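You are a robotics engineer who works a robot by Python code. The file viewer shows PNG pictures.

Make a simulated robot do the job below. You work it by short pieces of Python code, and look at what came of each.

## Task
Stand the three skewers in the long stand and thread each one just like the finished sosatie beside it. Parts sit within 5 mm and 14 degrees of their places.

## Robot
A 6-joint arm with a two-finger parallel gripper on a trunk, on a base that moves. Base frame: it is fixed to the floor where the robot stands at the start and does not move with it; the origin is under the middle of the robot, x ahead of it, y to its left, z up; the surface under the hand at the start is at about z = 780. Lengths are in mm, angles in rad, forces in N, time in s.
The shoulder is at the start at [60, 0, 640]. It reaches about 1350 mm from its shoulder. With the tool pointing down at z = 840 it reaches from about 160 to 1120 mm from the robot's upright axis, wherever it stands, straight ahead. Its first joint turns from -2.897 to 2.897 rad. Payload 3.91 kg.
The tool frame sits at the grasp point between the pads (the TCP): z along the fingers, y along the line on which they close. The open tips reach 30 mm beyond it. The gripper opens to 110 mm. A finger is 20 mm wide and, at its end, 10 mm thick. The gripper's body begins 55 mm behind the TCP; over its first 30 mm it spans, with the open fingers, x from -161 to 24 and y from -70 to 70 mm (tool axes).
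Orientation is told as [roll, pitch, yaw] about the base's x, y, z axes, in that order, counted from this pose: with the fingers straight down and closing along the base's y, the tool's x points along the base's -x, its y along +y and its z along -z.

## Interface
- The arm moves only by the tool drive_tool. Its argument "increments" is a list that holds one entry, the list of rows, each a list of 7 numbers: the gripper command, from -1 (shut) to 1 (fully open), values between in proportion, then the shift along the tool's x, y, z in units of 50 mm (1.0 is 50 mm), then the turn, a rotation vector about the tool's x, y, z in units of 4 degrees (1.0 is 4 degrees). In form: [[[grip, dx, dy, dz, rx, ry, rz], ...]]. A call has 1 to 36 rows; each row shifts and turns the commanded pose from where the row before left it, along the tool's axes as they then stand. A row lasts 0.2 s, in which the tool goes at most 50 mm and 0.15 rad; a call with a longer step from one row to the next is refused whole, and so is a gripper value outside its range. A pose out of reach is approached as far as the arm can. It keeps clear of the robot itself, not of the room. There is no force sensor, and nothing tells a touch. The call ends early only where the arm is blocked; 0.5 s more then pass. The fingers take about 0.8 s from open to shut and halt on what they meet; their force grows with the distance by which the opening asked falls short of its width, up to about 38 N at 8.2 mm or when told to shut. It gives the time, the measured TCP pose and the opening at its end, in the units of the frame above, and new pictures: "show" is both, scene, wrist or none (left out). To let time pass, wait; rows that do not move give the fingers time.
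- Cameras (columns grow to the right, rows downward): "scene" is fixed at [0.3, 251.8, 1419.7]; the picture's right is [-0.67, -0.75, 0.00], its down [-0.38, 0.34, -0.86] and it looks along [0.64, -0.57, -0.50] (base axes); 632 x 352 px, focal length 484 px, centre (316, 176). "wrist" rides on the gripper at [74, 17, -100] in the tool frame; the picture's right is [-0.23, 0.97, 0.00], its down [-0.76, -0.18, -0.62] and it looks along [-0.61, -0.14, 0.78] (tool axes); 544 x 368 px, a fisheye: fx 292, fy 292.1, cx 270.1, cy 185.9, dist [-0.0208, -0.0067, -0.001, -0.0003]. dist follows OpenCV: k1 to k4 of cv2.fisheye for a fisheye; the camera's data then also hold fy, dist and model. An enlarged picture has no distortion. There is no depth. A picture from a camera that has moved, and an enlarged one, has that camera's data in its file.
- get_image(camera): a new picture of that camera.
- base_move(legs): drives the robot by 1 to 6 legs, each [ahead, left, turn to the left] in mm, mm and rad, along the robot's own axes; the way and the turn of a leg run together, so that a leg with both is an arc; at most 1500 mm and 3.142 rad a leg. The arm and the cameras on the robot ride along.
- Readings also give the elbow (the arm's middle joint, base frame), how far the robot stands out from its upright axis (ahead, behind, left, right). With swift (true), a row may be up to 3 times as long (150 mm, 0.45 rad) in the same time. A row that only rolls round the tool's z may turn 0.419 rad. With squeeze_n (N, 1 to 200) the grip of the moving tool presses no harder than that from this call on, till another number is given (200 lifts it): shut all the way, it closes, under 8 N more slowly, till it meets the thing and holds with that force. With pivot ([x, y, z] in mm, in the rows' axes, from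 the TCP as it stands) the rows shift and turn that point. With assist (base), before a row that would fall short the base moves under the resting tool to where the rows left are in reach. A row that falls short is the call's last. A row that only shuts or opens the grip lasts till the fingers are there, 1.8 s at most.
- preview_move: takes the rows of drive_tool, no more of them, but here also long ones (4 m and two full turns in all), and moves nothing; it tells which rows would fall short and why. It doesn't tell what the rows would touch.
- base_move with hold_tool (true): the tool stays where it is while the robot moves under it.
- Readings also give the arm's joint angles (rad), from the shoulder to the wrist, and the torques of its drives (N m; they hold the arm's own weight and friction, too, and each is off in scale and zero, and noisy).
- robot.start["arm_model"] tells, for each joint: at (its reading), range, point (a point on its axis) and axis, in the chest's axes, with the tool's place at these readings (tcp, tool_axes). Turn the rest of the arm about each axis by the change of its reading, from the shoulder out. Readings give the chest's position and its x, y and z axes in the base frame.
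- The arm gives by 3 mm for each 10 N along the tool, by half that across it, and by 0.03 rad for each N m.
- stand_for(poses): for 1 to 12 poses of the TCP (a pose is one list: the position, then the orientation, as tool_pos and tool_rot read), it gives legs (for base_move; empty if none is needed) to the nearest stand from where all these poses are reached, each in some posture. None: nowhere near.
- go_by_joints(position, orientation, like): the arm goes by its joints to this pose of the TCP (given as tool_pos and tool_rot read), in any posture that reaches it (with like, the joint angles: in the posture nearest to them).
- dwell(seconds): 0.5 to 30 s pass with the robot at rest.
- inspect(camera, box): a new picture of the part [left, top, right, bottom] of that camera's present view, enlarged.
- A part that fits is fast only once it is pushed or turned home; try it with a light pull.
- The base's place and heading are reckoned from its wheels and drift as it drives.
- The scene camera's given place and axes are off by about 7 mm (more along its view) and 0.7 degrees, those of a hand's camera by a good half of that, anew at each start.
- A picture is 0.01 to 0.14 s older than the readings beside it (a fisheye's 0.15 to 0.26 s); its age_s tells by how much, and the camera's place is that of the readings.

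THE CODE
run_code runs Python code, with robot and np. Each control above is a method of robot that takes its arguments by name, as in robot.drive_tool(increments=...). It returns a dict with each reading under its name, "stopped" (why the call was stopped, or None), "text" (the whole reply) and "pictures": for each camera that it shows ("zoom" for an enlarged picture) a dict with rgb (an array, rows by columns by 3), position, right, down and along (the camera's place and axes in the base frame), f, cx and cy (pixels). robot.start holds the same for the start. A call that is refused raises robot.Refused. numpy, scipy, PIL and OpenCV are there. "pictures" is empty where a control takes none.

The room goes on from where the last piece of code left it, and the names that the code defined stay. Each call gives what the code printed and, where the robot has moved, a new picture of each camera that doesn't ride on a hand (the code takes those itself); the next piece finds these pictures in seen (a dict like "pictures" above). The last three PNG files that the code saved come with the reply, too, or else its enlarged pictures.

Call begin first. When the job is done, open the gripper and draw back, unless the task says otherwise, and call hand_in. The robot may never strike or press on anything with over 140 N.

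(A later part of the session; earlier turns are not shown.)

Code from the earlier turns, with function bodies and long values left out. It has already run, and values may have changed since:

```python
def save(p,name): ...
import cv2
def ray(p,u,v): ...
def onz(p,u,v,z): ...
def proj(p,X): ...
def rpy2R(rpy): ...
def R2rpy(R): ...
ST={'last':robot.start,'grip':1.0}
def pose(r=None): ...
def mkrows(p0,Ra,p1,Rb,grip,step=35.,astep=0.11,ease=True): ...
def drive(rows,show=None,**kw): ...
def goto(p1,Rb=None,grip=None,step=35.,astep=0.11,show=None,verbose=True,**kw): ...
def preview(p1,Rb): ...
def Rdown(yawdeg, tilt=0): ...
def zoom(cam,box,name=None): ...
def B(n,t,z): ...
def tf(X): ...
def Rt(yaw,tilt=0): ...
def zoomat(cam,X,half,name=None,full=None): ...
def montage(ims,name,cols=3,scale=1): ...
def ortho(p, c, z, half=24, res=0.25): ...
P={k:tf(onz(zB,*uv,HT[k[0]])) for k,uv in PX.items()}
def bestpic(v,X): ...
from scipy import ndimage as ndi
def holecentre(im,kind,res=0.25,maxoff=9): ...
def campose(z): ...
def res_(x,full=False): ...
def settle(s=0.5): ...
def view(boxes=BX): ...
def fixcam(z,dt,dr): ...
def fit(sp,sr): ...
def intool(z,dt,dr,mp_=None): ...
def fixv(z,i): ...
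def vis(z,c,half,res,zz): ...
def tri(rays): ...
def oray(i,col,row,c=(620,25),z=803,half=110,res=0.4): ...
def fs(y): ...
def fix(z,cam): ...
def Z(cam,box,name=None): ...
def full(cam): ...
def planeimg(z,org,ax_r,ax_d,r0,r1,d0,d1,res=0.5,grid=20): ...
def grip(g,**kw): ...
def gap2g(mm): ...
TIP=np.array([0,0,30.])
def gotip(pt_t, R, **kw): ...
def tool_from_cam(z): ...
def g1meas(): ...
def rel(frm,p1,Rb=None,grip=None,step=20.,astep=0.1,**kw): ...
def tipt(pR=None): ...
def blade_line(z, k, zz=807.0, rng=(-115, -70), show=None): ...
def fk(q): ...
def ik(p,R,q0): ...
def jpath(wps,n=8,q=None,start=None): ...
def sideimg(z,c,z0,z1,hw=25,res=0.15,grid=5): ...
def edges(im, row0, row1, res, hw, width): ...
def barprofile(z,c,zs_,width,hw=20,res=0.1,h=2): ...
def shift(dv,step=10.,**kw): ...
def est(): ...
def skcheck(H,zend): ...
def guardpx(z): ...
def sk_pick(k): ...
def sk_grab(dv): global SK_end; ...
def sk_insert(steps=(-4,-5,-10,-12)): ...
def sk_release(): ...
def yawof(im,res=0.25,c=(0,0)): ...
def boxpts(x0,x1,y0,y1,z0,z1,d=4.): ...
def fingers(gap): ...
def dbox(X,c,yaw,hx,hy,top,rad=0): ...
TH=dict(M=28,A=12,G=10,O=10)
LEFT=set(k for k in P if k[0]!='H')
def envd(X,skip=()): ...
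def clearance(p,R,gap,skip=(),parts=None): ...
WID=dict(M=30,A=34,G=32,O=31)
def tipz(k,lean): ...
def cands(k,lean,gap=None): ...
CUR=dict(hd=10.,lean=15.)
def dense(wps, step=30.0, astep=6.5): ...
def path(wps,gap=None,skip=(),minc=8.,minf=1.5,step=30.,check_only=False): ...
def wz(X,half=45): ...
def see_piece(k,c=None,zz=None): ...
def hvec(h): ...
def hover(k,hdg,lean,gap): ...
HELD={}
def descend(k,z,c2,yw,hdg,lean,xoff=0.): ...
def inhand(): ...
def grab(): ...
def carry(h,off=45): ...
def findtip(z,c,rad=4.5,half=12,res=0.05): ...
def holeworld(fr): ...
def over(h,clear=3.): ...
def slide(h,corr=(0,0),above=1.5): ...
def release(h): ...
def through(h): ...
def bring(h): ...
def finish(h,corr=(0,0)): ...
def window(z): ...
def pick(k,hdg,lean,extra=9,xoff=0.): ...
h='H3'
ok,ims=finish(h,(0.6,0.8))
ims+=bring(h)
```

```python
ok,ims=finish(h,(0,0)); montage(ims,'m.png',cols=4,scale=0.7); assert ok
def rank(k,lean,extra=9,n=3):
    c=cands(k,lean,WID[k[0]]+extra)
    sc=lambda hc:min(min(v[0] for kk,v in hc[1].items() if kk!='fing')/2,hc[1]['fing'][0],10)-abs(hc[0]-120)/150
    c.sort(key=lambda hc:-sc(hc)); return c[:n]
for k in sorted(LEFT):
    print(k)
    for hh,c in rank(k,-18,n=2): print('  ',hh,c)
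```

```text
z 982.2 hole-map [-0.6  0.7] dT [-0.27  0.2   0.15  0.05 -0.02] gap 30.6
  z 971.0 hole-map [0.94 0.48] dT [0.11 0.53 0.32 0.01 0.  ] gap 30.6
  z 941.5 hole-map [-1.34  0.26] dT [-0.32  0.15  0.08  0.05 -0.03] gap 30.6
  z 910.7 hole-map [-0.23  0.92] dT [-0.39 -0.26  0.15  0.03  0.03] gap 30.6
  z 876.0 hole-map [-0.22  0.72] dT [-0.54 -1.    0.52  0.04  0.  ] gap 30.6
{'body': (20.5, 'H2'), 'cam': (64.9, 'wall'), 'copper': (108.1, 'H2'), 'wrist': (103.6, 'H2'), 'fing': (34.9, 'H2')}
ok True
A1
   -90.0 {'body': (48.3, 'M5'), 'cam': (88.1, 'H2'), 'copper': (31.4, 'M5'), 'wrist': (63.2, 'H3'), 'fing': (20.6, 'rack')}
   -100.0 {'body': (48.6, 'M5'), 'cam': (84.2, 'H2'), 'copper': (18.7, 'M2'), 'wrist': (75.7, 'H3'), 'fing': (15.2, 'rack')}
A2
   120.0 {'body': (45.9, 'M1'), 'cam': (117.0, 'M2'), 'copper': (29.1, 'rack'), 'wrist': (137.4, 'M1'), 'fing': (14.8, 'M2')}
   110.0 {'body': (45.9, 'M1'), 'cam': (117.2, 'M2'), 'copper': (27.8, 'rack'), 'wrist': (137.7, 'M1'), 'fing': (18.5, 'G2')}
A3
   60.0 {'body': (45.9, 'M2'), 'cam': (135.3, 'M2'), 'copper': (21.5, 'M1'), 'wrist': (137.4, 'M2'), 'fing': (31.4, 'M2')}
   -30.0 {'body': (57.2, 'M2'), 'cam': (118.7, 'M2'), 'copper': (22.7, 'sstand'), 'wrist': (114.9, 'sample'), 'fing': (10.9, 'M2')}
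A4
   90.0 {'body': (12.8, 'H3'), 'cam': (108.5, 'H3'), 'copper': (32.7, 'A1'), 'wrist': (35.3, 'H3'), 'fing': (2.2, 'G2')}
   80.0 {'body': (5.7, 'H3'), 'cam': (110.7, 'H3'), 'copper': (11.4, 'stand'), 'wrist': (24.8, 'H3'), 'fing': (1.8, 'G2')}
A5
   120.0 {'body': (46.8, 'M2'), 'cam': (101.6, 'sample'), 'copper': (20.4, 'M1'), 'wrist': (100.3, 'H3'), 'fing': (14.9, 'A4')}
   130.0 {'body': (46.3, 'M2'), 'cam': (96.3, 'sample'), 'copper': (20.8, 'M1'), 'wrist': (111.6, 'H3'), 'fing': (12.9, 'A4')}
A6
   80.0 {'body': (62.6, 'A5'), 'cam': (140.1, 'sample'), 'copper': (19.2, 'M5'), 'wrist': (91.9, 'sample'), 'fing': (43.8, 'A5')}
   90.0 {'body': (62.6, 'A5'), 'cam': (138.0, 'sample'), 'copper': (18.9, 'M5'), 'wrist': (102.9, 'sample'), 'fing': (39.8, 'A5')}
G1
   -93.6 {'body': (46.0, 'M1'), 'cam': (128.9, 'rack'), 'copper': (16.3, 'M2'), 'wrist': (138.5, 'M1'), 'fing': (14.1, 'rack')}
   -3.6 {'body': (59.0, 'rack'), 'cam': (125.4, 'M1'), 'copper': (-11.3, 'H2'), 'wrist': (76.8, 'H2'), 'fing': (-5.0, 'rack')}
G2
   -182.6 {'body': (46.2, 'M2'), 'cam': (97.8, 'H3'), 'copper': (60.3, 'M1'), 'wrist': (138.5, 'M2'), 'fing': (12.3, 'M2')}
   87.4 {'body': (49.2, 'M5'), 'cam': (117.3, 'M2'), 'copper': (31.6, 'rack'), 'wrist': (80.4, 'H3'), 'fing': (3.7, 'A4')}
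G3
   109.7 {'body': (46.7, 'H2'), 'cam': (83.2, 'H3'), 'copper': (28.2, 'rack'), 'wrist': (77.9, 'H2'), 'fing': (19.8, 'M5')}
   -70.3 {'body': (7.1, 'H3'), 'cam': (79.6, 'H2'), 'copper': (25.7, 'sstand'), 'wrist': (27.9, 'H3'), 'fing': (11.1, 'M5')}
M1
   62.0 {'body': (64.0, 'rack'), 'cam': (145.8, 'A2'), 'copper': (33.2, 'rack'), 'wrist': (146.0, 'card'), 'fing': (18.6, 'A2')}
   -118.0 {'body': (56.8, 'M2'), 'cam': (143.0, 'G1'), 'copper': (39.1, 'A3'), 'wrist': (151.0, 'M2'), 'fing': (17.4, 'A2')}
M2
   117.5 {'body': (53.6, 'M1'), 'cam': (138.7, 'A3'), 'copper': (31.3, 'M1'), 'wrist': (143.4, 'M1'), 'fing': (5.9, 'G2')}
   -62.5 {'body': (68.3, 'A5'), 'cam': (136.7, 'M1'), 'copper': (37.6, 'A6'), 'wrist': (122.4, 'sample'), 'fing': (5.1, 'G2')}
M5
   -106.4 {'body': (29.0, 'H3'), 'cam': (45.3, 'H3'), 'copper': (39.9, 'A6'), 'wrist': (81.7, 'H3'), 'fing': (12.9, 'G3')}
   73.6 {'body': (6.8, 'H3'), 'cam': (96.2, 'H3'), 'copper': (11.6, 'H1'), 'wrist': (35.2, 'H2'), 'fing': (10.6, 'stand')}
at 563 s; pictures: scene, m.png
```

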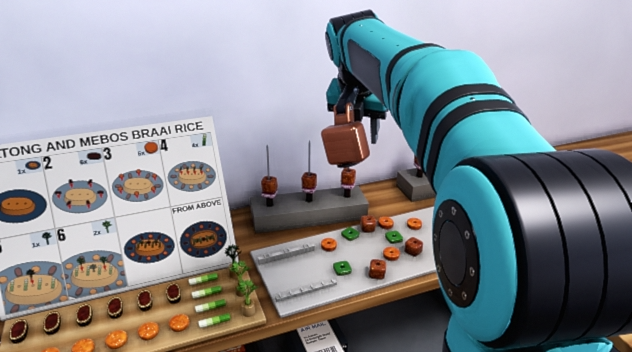

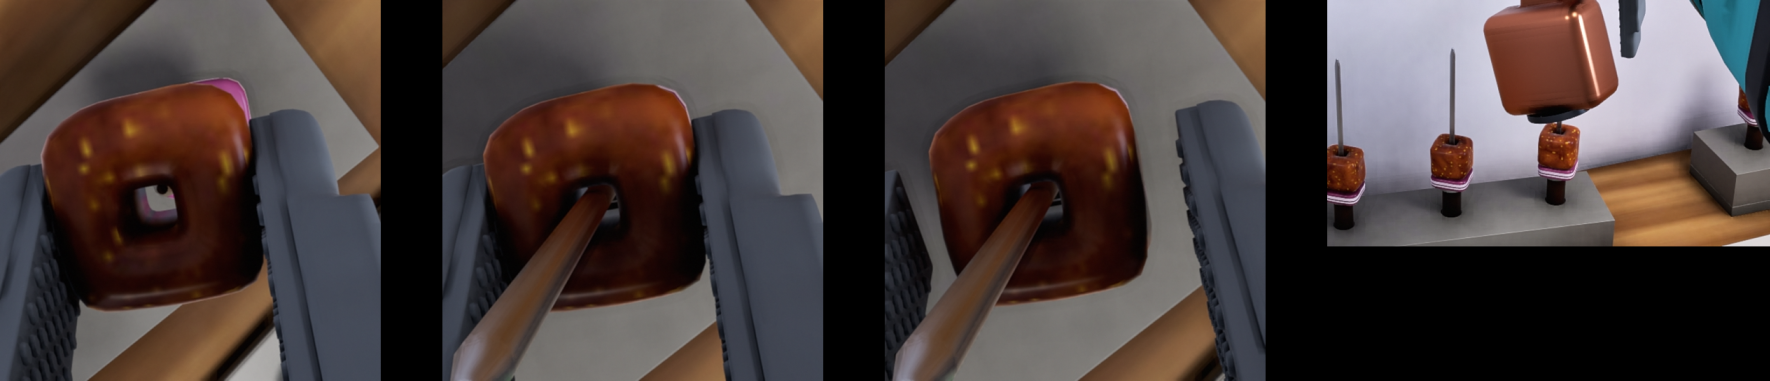

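```python
ims=pick('A2',110,-19,xoff=0.5); h='H1'; ims+=bring(h); montage(ims,'m2.png',cols=3,scale=0.7)
```

```text
{'body': (44.8, 'M1'), 'cam': (117.8, 'M2'), 'copper': (25.4, 'rack'), 'wrist': (136.6, 'M1'), 'fing': (18.5, 'G2')}
{'body': (76.8, 'M1'), 'cam': (143.9, 'wall'), 'copper': (57.4, 'rack'), 'wrist': (168.5, 'M1'), 'fing': (22.0, 'M2')}
A2 seen off [-0.56 -0.81] yaw None was None hole area 39.760000000000005
 tip z 804.7 805.5 want 805.7 piece-tip along/lat 1.17 -0.31 dT [-0.52  0.53  0.01]
 tip z 794.3 793.8 want 794.5 piece-tip along/lat -0.04 -0.31 dT [-1.15  0.81 -0.02]
 final tip z 793.7 want 793.3 along/lat 1.43 -0.06 dT [-1.15  1.05 -0.02]
 in hand: along/lat 1.24 0.47 area 40.4 gap 32.6
 in hand: along/lat 1.21 0.57 area 44.7 gap 32.6
 window along/lat 1.56 -0.19 area 26.4
{'body': (50.7, 'card'), 'cam': (79.8, 'wall'), 'copper': (85.7, 'rack'), 'wrist': (121.8, 'wall'), 'fing': (28.3, 'H1')}
 tip off [-0.05 -0.35] score 79.3
 hole - map [0.45 0.41] tip z 984.9 984.0
at 585 s; pictures: scene, m2.png
```

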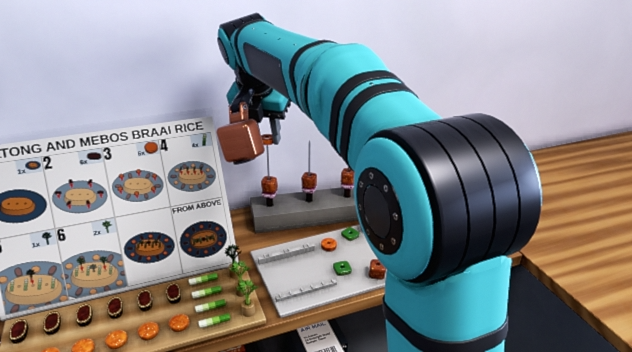

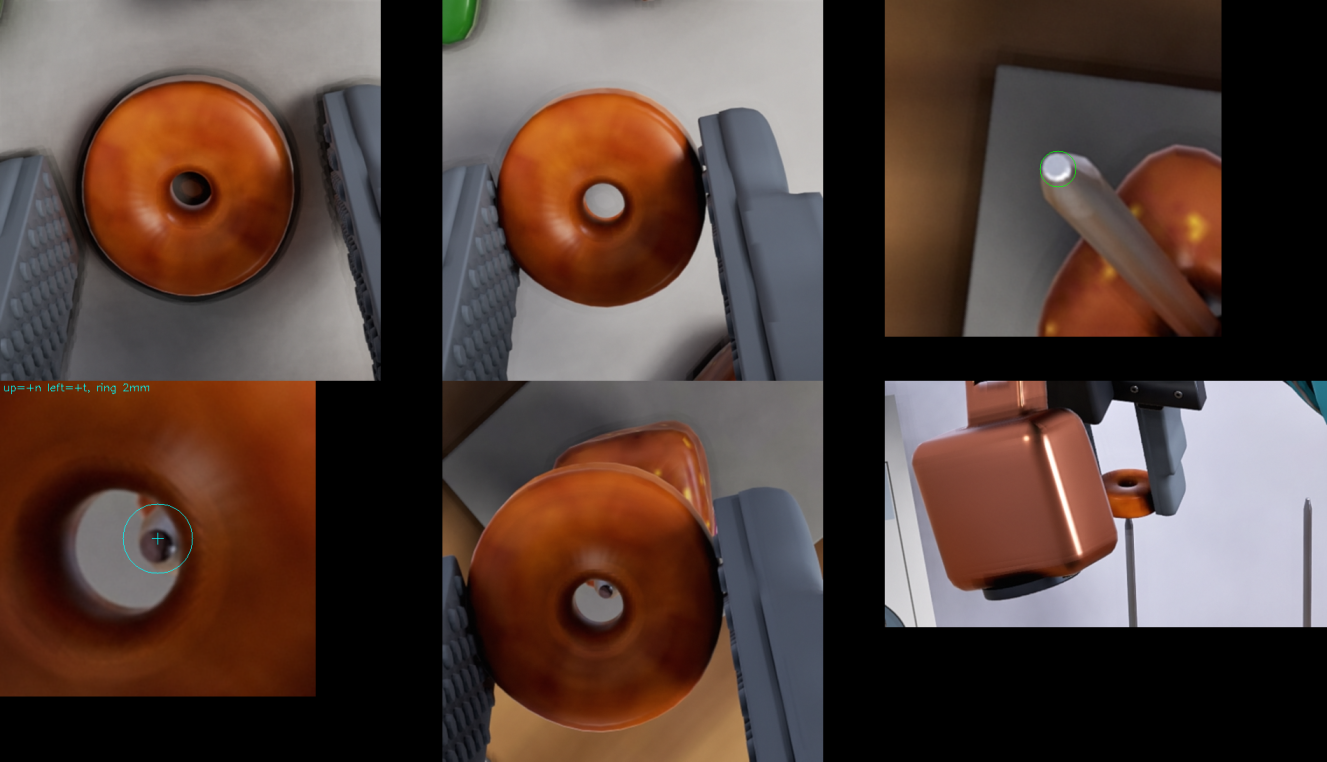

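```python
ok,ims=finish(h,(-0.4,0)); montage(ims,'m.png',cols=4,scale=0.7); assert ok
ims=pick('A5',120,-19,xoff=0.5); h='H2'; ims+=bring(h); montage(ims,'m2.png',cols=3,scale=0.7)
```

```text
z 976.4 hole-map [-1.2  -0.37] dT [-0.29  0.55 -0.28  0.04  0.04] gap 32.6
  z 965.1 hole-map [-0.41  0.88] dT [-0.52  0.21  0.07 -0.01 -0.03] gap 32.6
  z 934.5 hole-map [-0.38 -0.56] dT [-0.36  0.03  0.06  0.   -0.04] gap 32.6
  z 898.0 hole-map [-0.29  0.04] dT [-0.24 -0.26  0.03  0.02  0.02] gap 32.6
{'body': (19.7, 'card'), 'cam': (34.6, 'wall'), 'copper': (66.3, 'card'), 'wrist': (63.6, 'card'), 'fing': (37.9, 'card')}
ok True
{'body': (45.7, 'M2'), 'cam': (103.7, 'sample'), 'copper': (17.6, 'M1'), 'wrist': (101.0, 'H3'), 'fing': (14.7, 'A4')}
{'body': (77.5, 'M2'), 'cam': (103.7, 'sample'), 'copper': (48.7, 'M1'), 'wrist': (110.9, 'H3'), 'fing': (27.8, 'A4')}
A5 seen off [1.91 0.8 ] yaw None was None hole area 37.28
 tip z 805.2 804.6 want 806.1 piece-tip along/lat 0.4 0.7 dT [-0.96  0.57 -0.11]
 tip z 796.2 796.6 want 794.9 piece-tip along/lat -0.12 0.19 dT [-0.8   0.59 -0.02]
 final tip z 793.1 want 793.7 along/lat 0.69 -0.49 dT [-0.64  0.79 -0.06]
 in hand: along/lat 1.04 0.74 area 40.1 gap 32.7
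 in hand: along/lat 1.16 0.55 area 55.5 gap 32.7
 window along/lat 1.34 0.05 area 26.6
{'body': (86.8, 'H3'), 'cam': (91.2, 'wall'), 'copper': (77.1, 'M1'), 'wrist': (124.3, 'H3'), 'fing': (27.9, 'H2')}
 tip off [ 0.8  -1.25] score 77.2
 hole - map [-0.59  0.32] tip z 986.2 984.8
at 628 s; pictures: scene, m.png, m2.png
```

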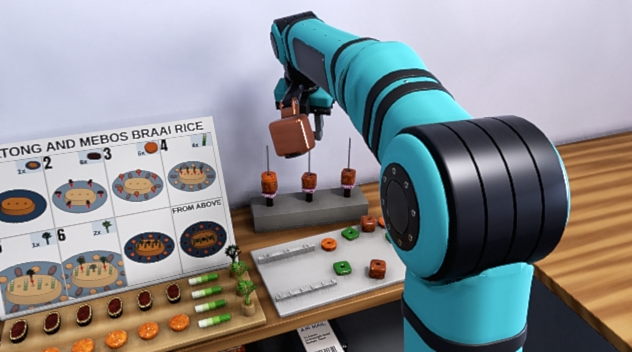

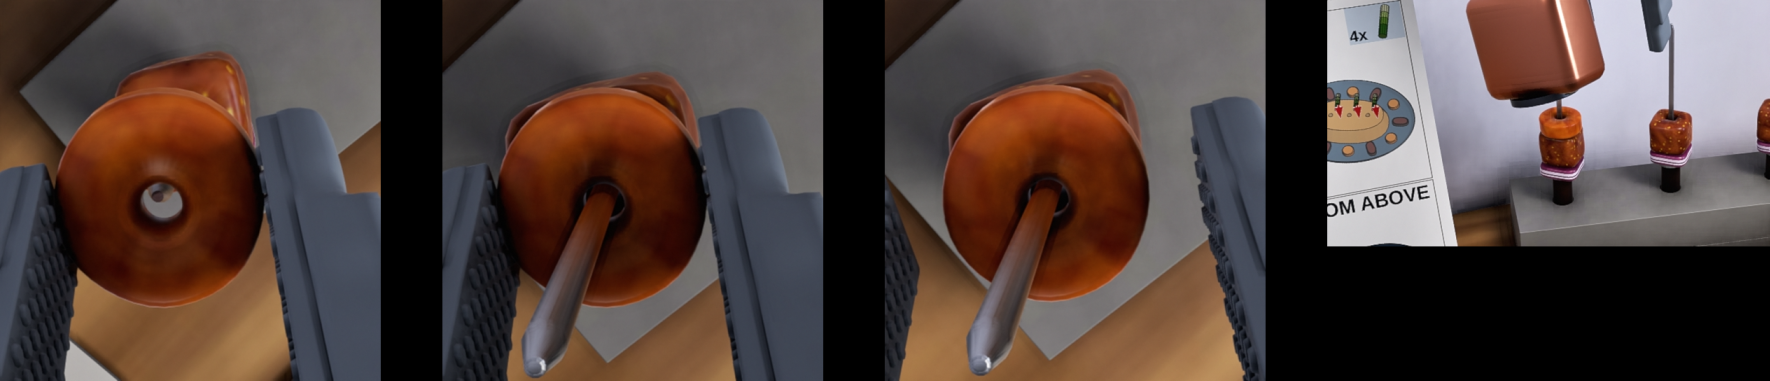

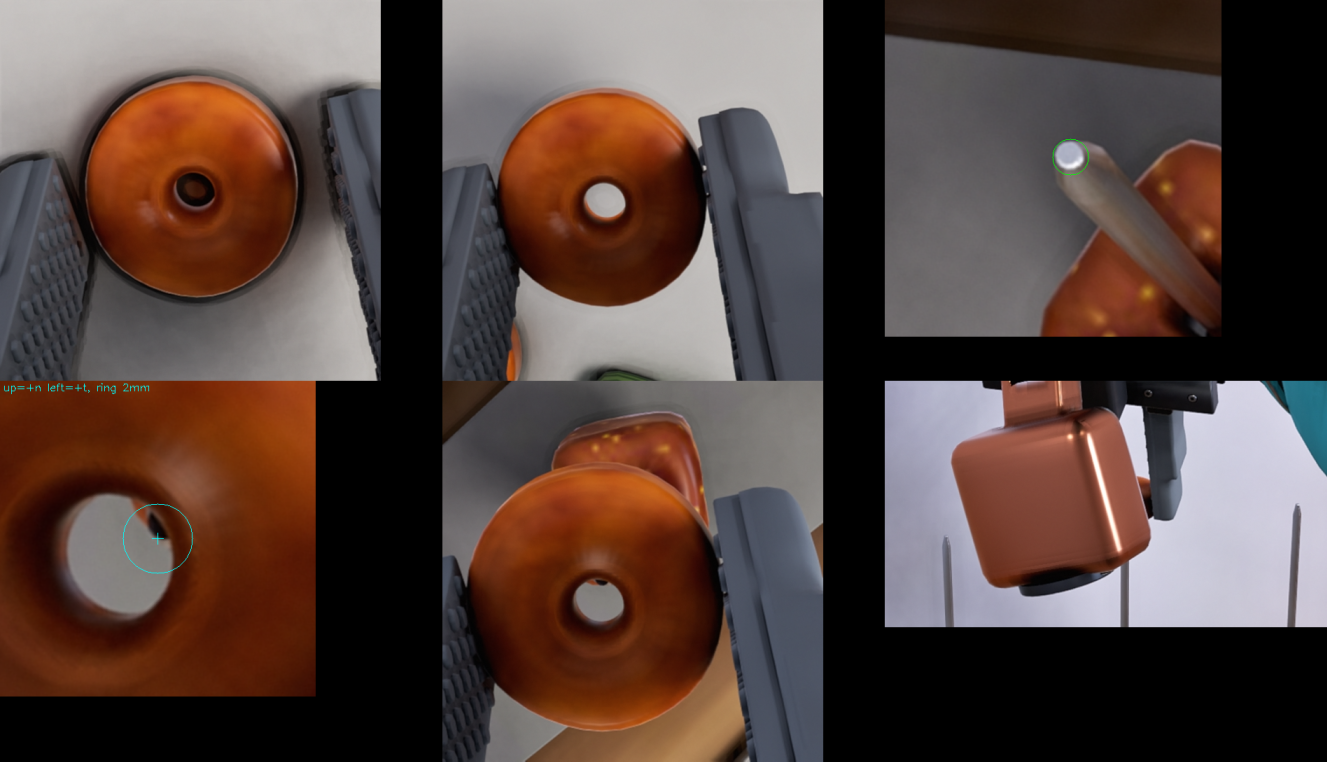

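```python
ok,ims=finish(h,(0.9,-0.4)); montage(ims,'m.png',cols=4,scale=0.7); assert ok
ims=pick('A6',90,-19,xoff=0.5); h='H3'; ims+=bring(h); montage(ims,'m2.png',cols=3,scale=0.7)
```

```text
z 977.1 hole-map [ 0.99 -0.32] dT [-0.21 -0.35 -0.08 -0.04  0.03] gap 32.7
  z 965.2 hole-map [ 0.46 -0.9 ] dT [-0.07 -0.68 -0.16 -0.03  0.02] gap 32.7
  z 935.8 hole-map [-0.54 -0.36] dT [-0.09 -0.63 -0.13  0.03  0.08] gap 32.7
  z 904.9 hole-map [ 0.17 -1.38] dT [-0.18 -0.77  0.39 -0.03  0.06] gap 32.7
  z 898.2 hole-map [-0.02 -1.49] dT [-0.12 -1.01  0.14  0.    0.09] gap 32.7
{'body': (27.4, 'H1'), 'cam': (45.6, 'wall'), 'copper': (79.8, 'card'), 'wrist': (87.5, 'wall'), 'fing': (37.9, 'H1')}
ok True
{'body': (63.9, 'M2'), 'cam': (138.0, 'sample'), 'copper': (16.3, 'M5'), 'wrist': (104.6, 'sample'), 'fing': (56.9, 'A3')}
{'body': (82.7, 'sample'), 'cam': (121.6, 'wall'), 'copper': (47.4, 'M5'), 'wrist': (114.6, 'sample'), 'fing': (54.5, 'H2')}
A6 seen off [ 1.21 -0.57] yaw None was None hole area 40.760000000000005
 tip z 806.7 805.8 want 806.4 piece-tip along/lat 0.26 1.13 dT [-1.09  0.56  0.02]
 tip z 794.6 794.2 want 795.2 piece-tip along/lat 0.72 0.28 dT [-1.34  0.5   0.01]
 final tip z 793.9 want 794.0 along/lat 0.77 -0.15 dT [-1.34  1.22 -0.08]
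 in hand: along/lat 0.75 0.67 area 41.0 gap 32.8
 in hand: along/lat 0.81 0.65 area 47.0 gap 32.8
 window along/lat 1.1 -0.09 area 26.2
{'body': (82.9, 'sample'), 'cam': (102.7, 'wall'), 'copper': (73.6, 'M2'), 'wrist': (126.3, 'sample'), 'fing': (28.1, 'H3')}
 tip off [0.85 0.25] score 77.0
 hole - map [0.63 0.11] tip z 986.1 985.7
at 672 s; pictures: scene, m.png, m2.png
```

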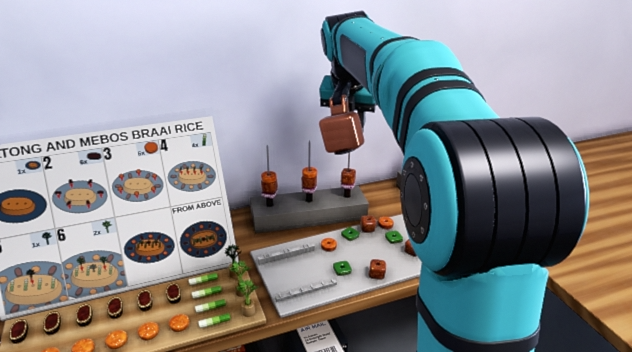

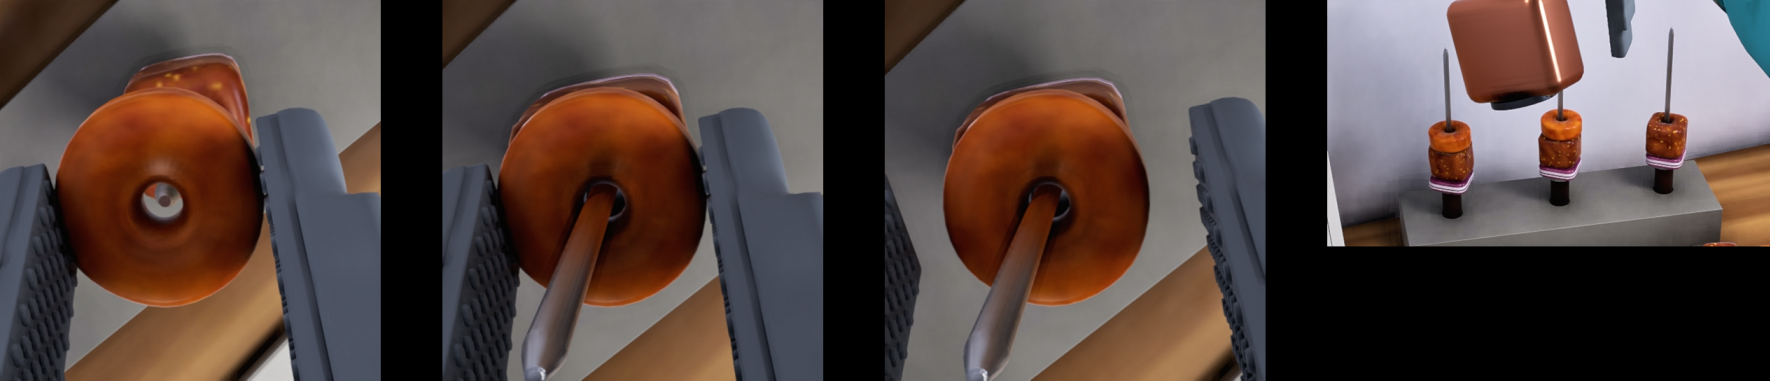

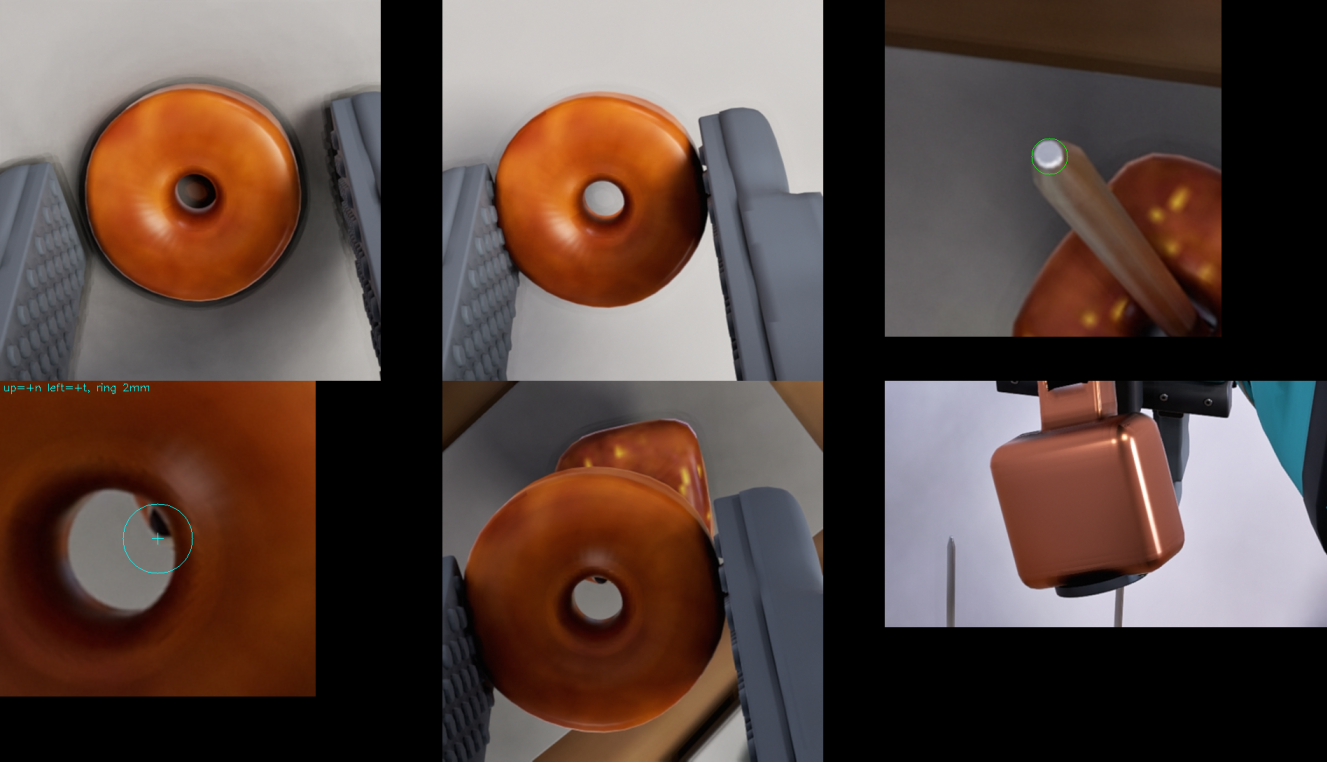

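```python
ok,ims=finish(h,(1.0,-0.5)); montage(ims,'m.png',cols=4,scale=0.7); assert ok
ims=pick('G3',109.7,-19,xoff=0.5); h='H1'; ims+=bring(h); montage(ims,'m2.png',cols=3,scale=0.7)
```

```text
z 975.4 hole-map [ 1.44 -0.06] dT [ 0.21 -0.49 -0.16  0.07 -0.01] gap 32.8
  z 966.8 hole-map [ 0.67 -0.29] dT [ 0.23 -0.71  0.   -0.02 -0.01] gap 32.8
  z 935.6 hole-map [ 1.13 -0.38] dT [-0.02 -0.76 -0.22 -0.02  0.06] gap 32.8
  z 906.0 hole-map [ 0.88 -0.31] dT [-0.19 -0.87  0.07  0.01  0.  ] gap 32.8
  z 898.6 hole-map [1.55 0.49] dT [ 0.15 -0.92  0.1   0.02  0.06] gap 32.8
{'body': (27.2, 'H2'), 'cam': (58.2, 'wall'), 'copper': (110.9, 'H2'), 'wrist': (100.2, 'wall'), 'fing': (36.9, 'H2')}
ok True
{'body': (46.7, 'H2'), 'cam': (77.7, 'H3'), 'copper': (25.8, 'rack'), 'wrist': (79.2, 'H2'), 'fing': (19.8, 'M5')}
{'body': (47.1, 'H2'), 'cam': (83.6, 'H3'), 'copper': (40.1, 'sprigs'), 'wrist': (91.1, 'H2'), 'fing': (22.8, 'M5')}
G3 seen off [-1.84 -1.19] yaw 19.318289 was 19.672167 hole area 66.48
 tip z 803.4 804.2 want 804.1 piece-tip along/lat 3.92 1.81 dT [-1.01  0.49 -0.03]
 tip z 794.7 794.2 want 794.9 piece-tip along/lat -3.3 -2.01 dT [-0.24  0.07  0.06]
 final tip z 793.2 want 793.7 along/lat 0.93 0.13 dT [-0.72  0.63  0.07]
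Traceback (most recent call last):
  File "code55", line 2, in <module>
    ims=pick('G3',109.7,-19,xoff=0.5); h='H1'; ims+=bring(h); montage(ims,'m2.png',cols=3,scale=0.7)
  File "code48", line 15, in pick
    za,ima=descend(k,z,c2,yw,hdg,lean,xoff); z0,z1=grab(); wv=window(z1)
                                                   ~~~~^^
  File "code40", line 35, in grab
    k=HELD['k']; grip(-1,squeeze_n=15); r=settle(0.6); z0,im0,hv0=inhand()
                                                                  ~~~~~~^^
  File "code40", line 29, in inhand
    assert b is not None,'no hole in hand'
           ^^^^^^^^^^^^^
AssertionError: no hole in hand
at 703 s; pictures: scene, m.png
```

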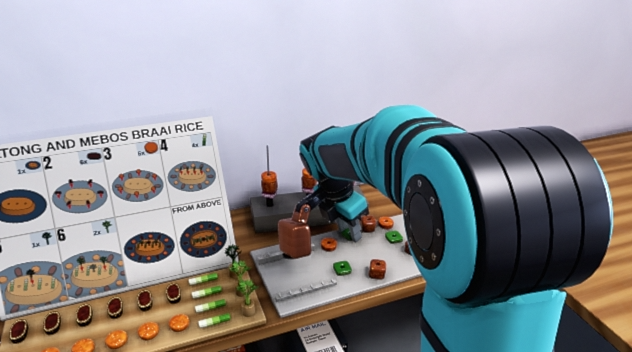

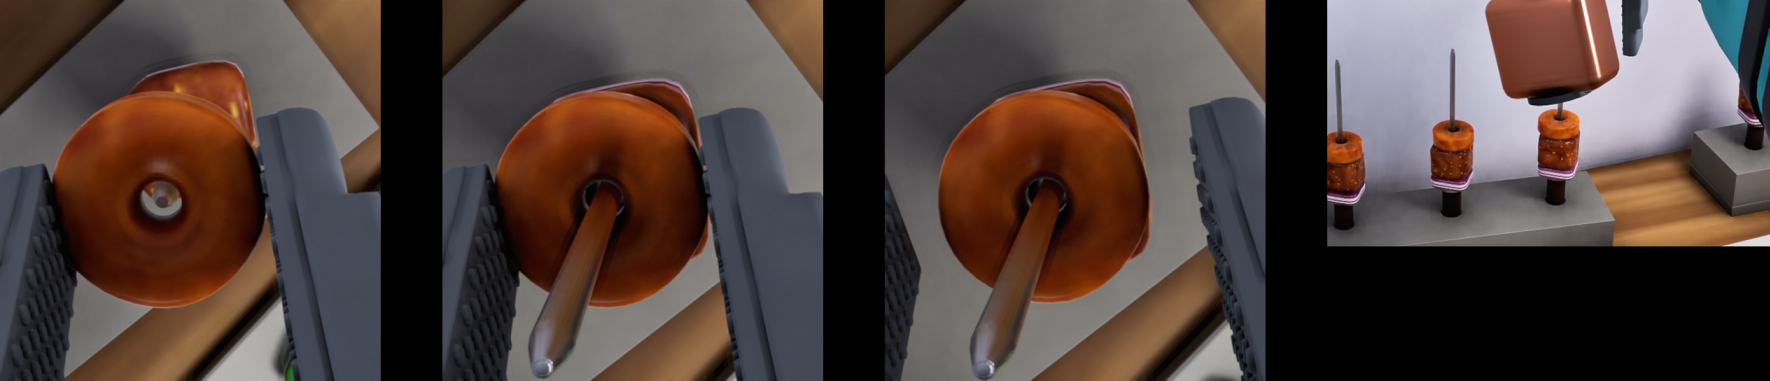

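```python
print(ST['last']['finger_gap'],ST['last']['joint torques'],tipt())
z=Z('wrist',[225,85,335,195]); zc=fix(zoomat('scene',B(*tipt()),30),'scene'); montage([z,zc],'m.png',cols=2)
```

```text
31.4 [0.59, -24.07, 0.11, -20.8, -0.05, -0.23, 0.13] [ 670.06 -123.76  794.3 ]
at 703 s; pictures: m.png
```

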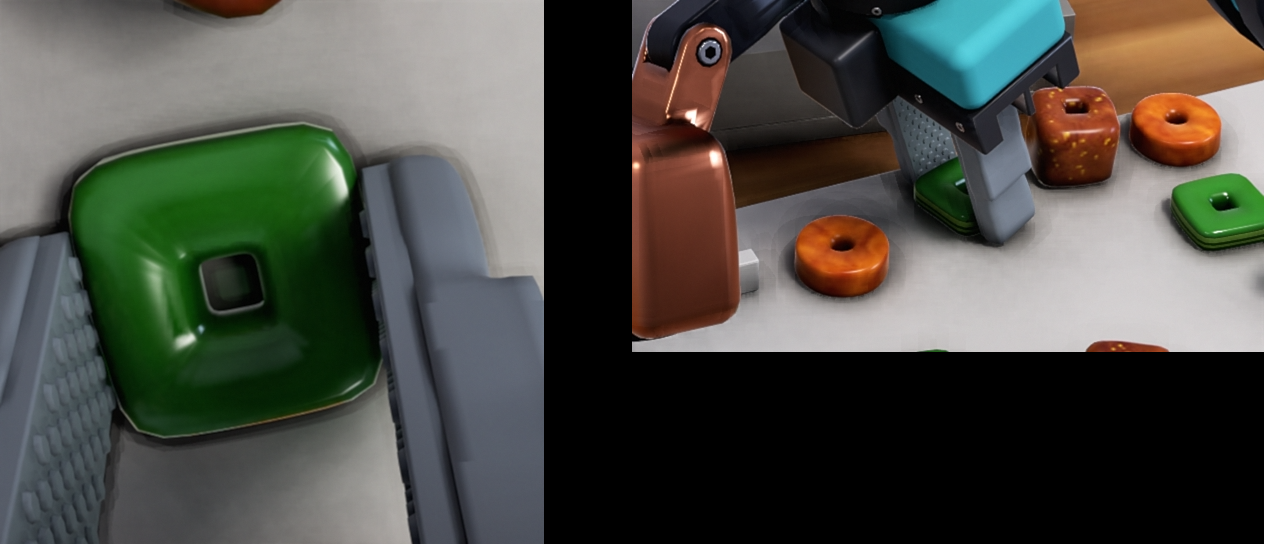

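```python
_hc=holecentre
def holecentre(im,kind,res=0.25,maxoff=9):
    if kind!='G': return _hc(im,kind,res,maxoff)
    f=cv2.GaussianBlur(im.astype(np.float32),(0,0),1.0); h_=(f.shape[0]-1)/2
    s=(f[...,1]-(f[...,0]+f[...,2])/2)/(f[...,1]+6)
    m=ndi.binary_fill_holes(s<0.3); yy,xx=np.mgrid[:s.shape[0],:s.shape[1]]; rr=np.hypot(yy-h_,xx-h_)*res
    m=ndi.binary_fill_holes((s<0.3)&(rr<11)); r_=int(2.0/res); ker=cv2.getStructuringElement(cv2.MORPH_ELLIPSE,(2*r_+1,2*r_+1))
    m=cv2.morphologyEx(m.astype(np.uint8),cv2.MORPH_OPEN,ker)>0; lab,n=ndi.label(m); best=None
    for i in range(1,n+1):
        mm=lab==i; a=mm.sum()*res*res; cy,cx=ndi.center_of_mass(mm); d=np.hypot(cy-h_,cx-h_)*res
        if 22<a<70 and d<maxoff and (best is None or d<best[0]): best=(d,np.array([-(cy-h_)*res,-(cx-h_)*res]),a)
    return best
z0,z1=grab(); wv=window(z1); assert wv is not None and abs(wv[1])<1.5; HELD['hole']=wv
h='H1'; ims=[z0,z1]+bring(h); montage(ims,'m2.png',cols=3,scale=0.7)
```

```text
in hand: along/lat 0.52 0.3 area 37.0 gap 31.4
 in hand: along/lat 0.16 0.58 area 39.3 gap 31.4
 window along/lat 1.14 -0.02 area 36.2
{'body': (50.5, 'card'), 'cam': (79.8, 'wall'), 'copper': (48.0, 'sprigs'), 'wrist': (104.8, 'H2'), 'fing': (27.9, 'H1')}
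 tip off [-0.35  1.35] score 75.3
 hole - map [-1.04 -0.57] tip z 984.8 982.8
at 716 s; pictures: scene, m2.png
```

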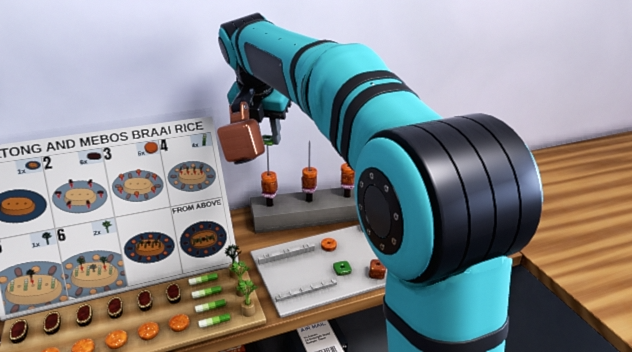

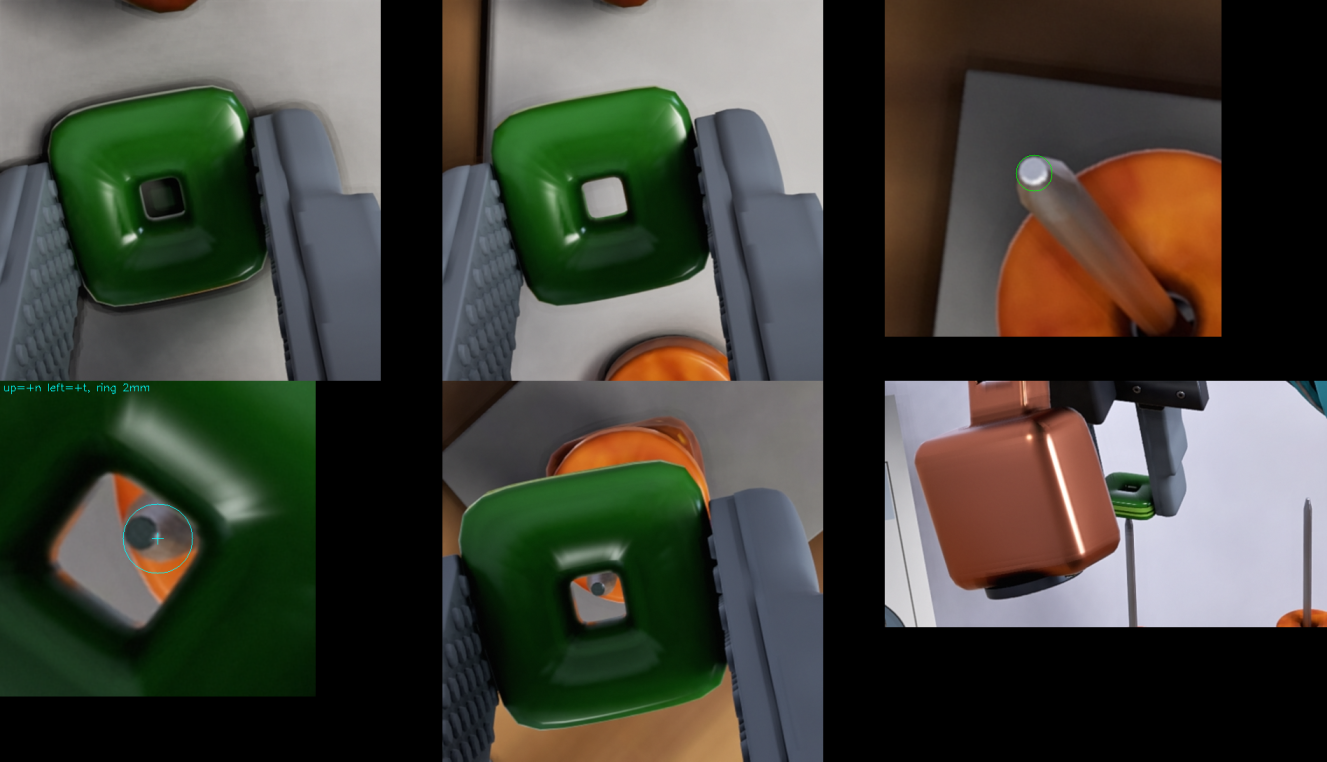

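```python
ok,ims=finish(h,(0.3,0.7)); montage(ims,'m.png',cols=4,scale=0.7); assert ok
ims=pick('G1',-93.6,-17,xoff=0.5); h='H2'; ims+=bring(h); montage(ims,'m2.png',cols=3,scale=0.7)
```

```text
z 976.4 hole-map [0.4  0.38] dT [ 0.2  -0.19 -0.74 -0.05  0.04] gap 31.4
  z 963.7 hole-map [-0.21  0.03] dT [ 0.11 -0.34 -0.57 -0.05 -0.03] gap 31.4
  z 934.4 hole-map [0.43 1.  ] dT [ 0.   -0.38 -0.58 -0.02 -0.01] gap 31.4
  z 908.9 hole-map [ 1.11 -1.44] dT [ 0.12 -0.9  -0.45 -0.03 -0.07] gap 31.4
{'body': (21.8, 'card'), 'cam': (34.9, 'wall'), 'copper': (71.8, 'card'), 'wrist': (69.1, 'card'), 'fing': (41.0, 'card')}
ok True
{'body': (47.1, 'M1'), 'cam': (128.3, 'rack'), 'copper': (18.7, 'M2'), 'wrist': (139.4, 'M1'), 'fing': (14.0, 'rack')}
{'body': (79.1, 'M1'), 'cam': (113.5, 'wall'), 'copper': (50.7, 'M2'), 'wrist': (147.1, 'wall'), 'fing': (26.1, 'rack')}
G1 seen off [0.82 0.13] yaw -3.8267925 was -3.6287913 hole area 32.52
 tip z 804.7 804.9 want 803.8 piece-tip along/lat 0.53 -0.3 dT [-0.73  0.24 -0.03]
 tip z 793.4 793.9 want 794.3 piece-tip along/lat 0.68 0.93 dT [-0.43  0.12 -0.03]
 final tip z 793.4 want 793.1 along/lat 0.25 -0.05 dT [-0.37  0.89 -0.16]
 in hand: along/lat 0.17 0.11 area 33.0 gap 31.4
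 in hand: along/lat -0.16 0.3 area 42.1 gap 31.4
 window along/lat 0.86 -0.2 area 37.1
{'body': (101.3, 'wall'), 'cam': (86.9, 'wall'), 'copper': (77.1, 'M2'), 'wrist': (126.6, 'wall'), 'fing': (27.9, 'H2')}
 tip off [-0.65 -0.55] score 72.0
 hole - map [ 0.68 -0.74] tip z 985.0 985.3
at 773 s; pictures: scene, m.png, m2.png
```

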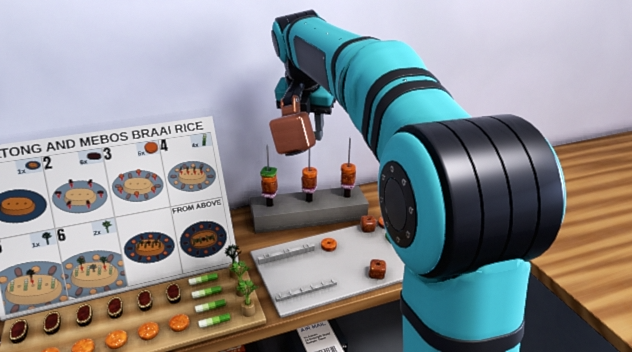

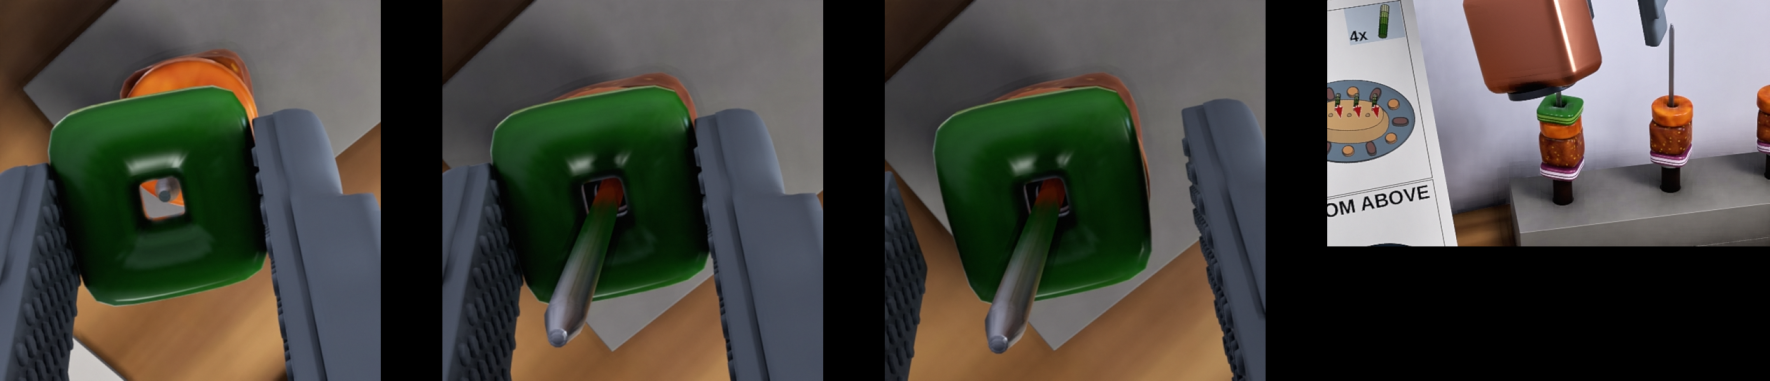

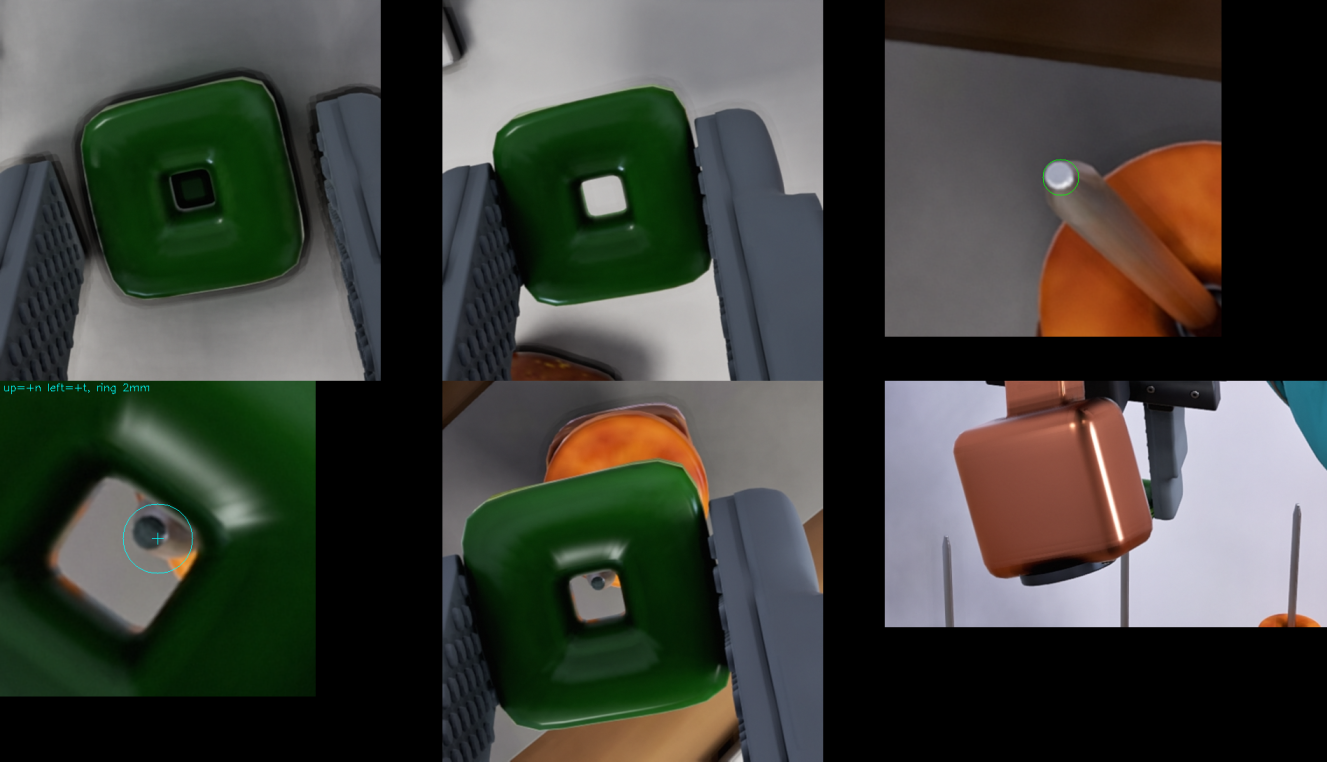

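```python
ok,ims=finish(h,(0.3,0.3)); montage(ims,'m.png',cols=4,scale=0.7); assert ok
ims=pick('G2',-182.6,-18,xoff=0.5); h='H3'; ims+=bring(h); montage(ims,'m2.png',cols=3,scale=0.7)
```

```text
z 976.1 hole-map [ 2.   -0.32] dT [-0.01  0.17 -0.14  0.    0.02] gap 31.4
  z 965.7 hole-map [0.65 0.2 ] dT [-0.16  0.06  0.15  0.05 -0.01] gap 31.4
  z 935.3 hole-map [-0.1   0.38] dT [0.24 0.23 0.36 0.03 0.  ] gap 31.4
  z 910.1 hole-map [0.67 0.09] dT [ 0.11 -0.31  0.14  0.05  0.04] gap 31.4
{'body': (35.9, 'H1'), 'cam': (41.5, 'wall'), 'copper': (83.4, 'card'), 'wrist': (81.3, 'wall'), 'fing': (38.9, 'H1')}
ok True
{'body': (46.2, 'M2'), 'cam': (91.8, 'H3'), 'copper': (60.4, 'M1'), 'wrist': (138.4, 'M2'), 'fing': (12.3, 'M2')}
{'body': (78.2, 'M2'), 'cam': (100.4, 'H3'), 'copper': (52.8, 'wall'), 'wrist': (123.9, 'wall'), 'fing': (22.6, 'M5')}
G2 seen off [1.5 0.9] yaw -0.4432832 was -2.6466475 hole area 34.080000000000005
 tip z 804.6 805.0 want 804.0 piece-tip along/lat 0.98 -0.26 dT [-0.91  0.36  0.  ]
 tip z 794.9 793.3 want 794.7 piece-tip along/lat 0.63 -0.19 dT [-1.21  0.52 -0.08]
 final tip z 793.1 want 793.5 along/lat 0.57 -0.33 dT [-1.02  0.77 -0.08]
 in hand: along/lat 0.8 0.22 area 34.1 gap 31.3
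 in hand: along/lat 0.22 0.58 area 41.5 gap 31.3
 window along/lat 1.35 -0.07 area 36.5
{'body': (103.4, 'H2'), 'cam': (100.5, 'wall'), 'copper': (52.9, 'wall'), 'wrist': (123.9, 'wall'), 'fing': (27.8, 'H3')}
 tip off [ 0.55 -1.  ] score 78.4
 hole - map [ 0.68 -0.24] tip z 985.4 984.0
at 836 s; pictures: scene, m.png, m2.png
```

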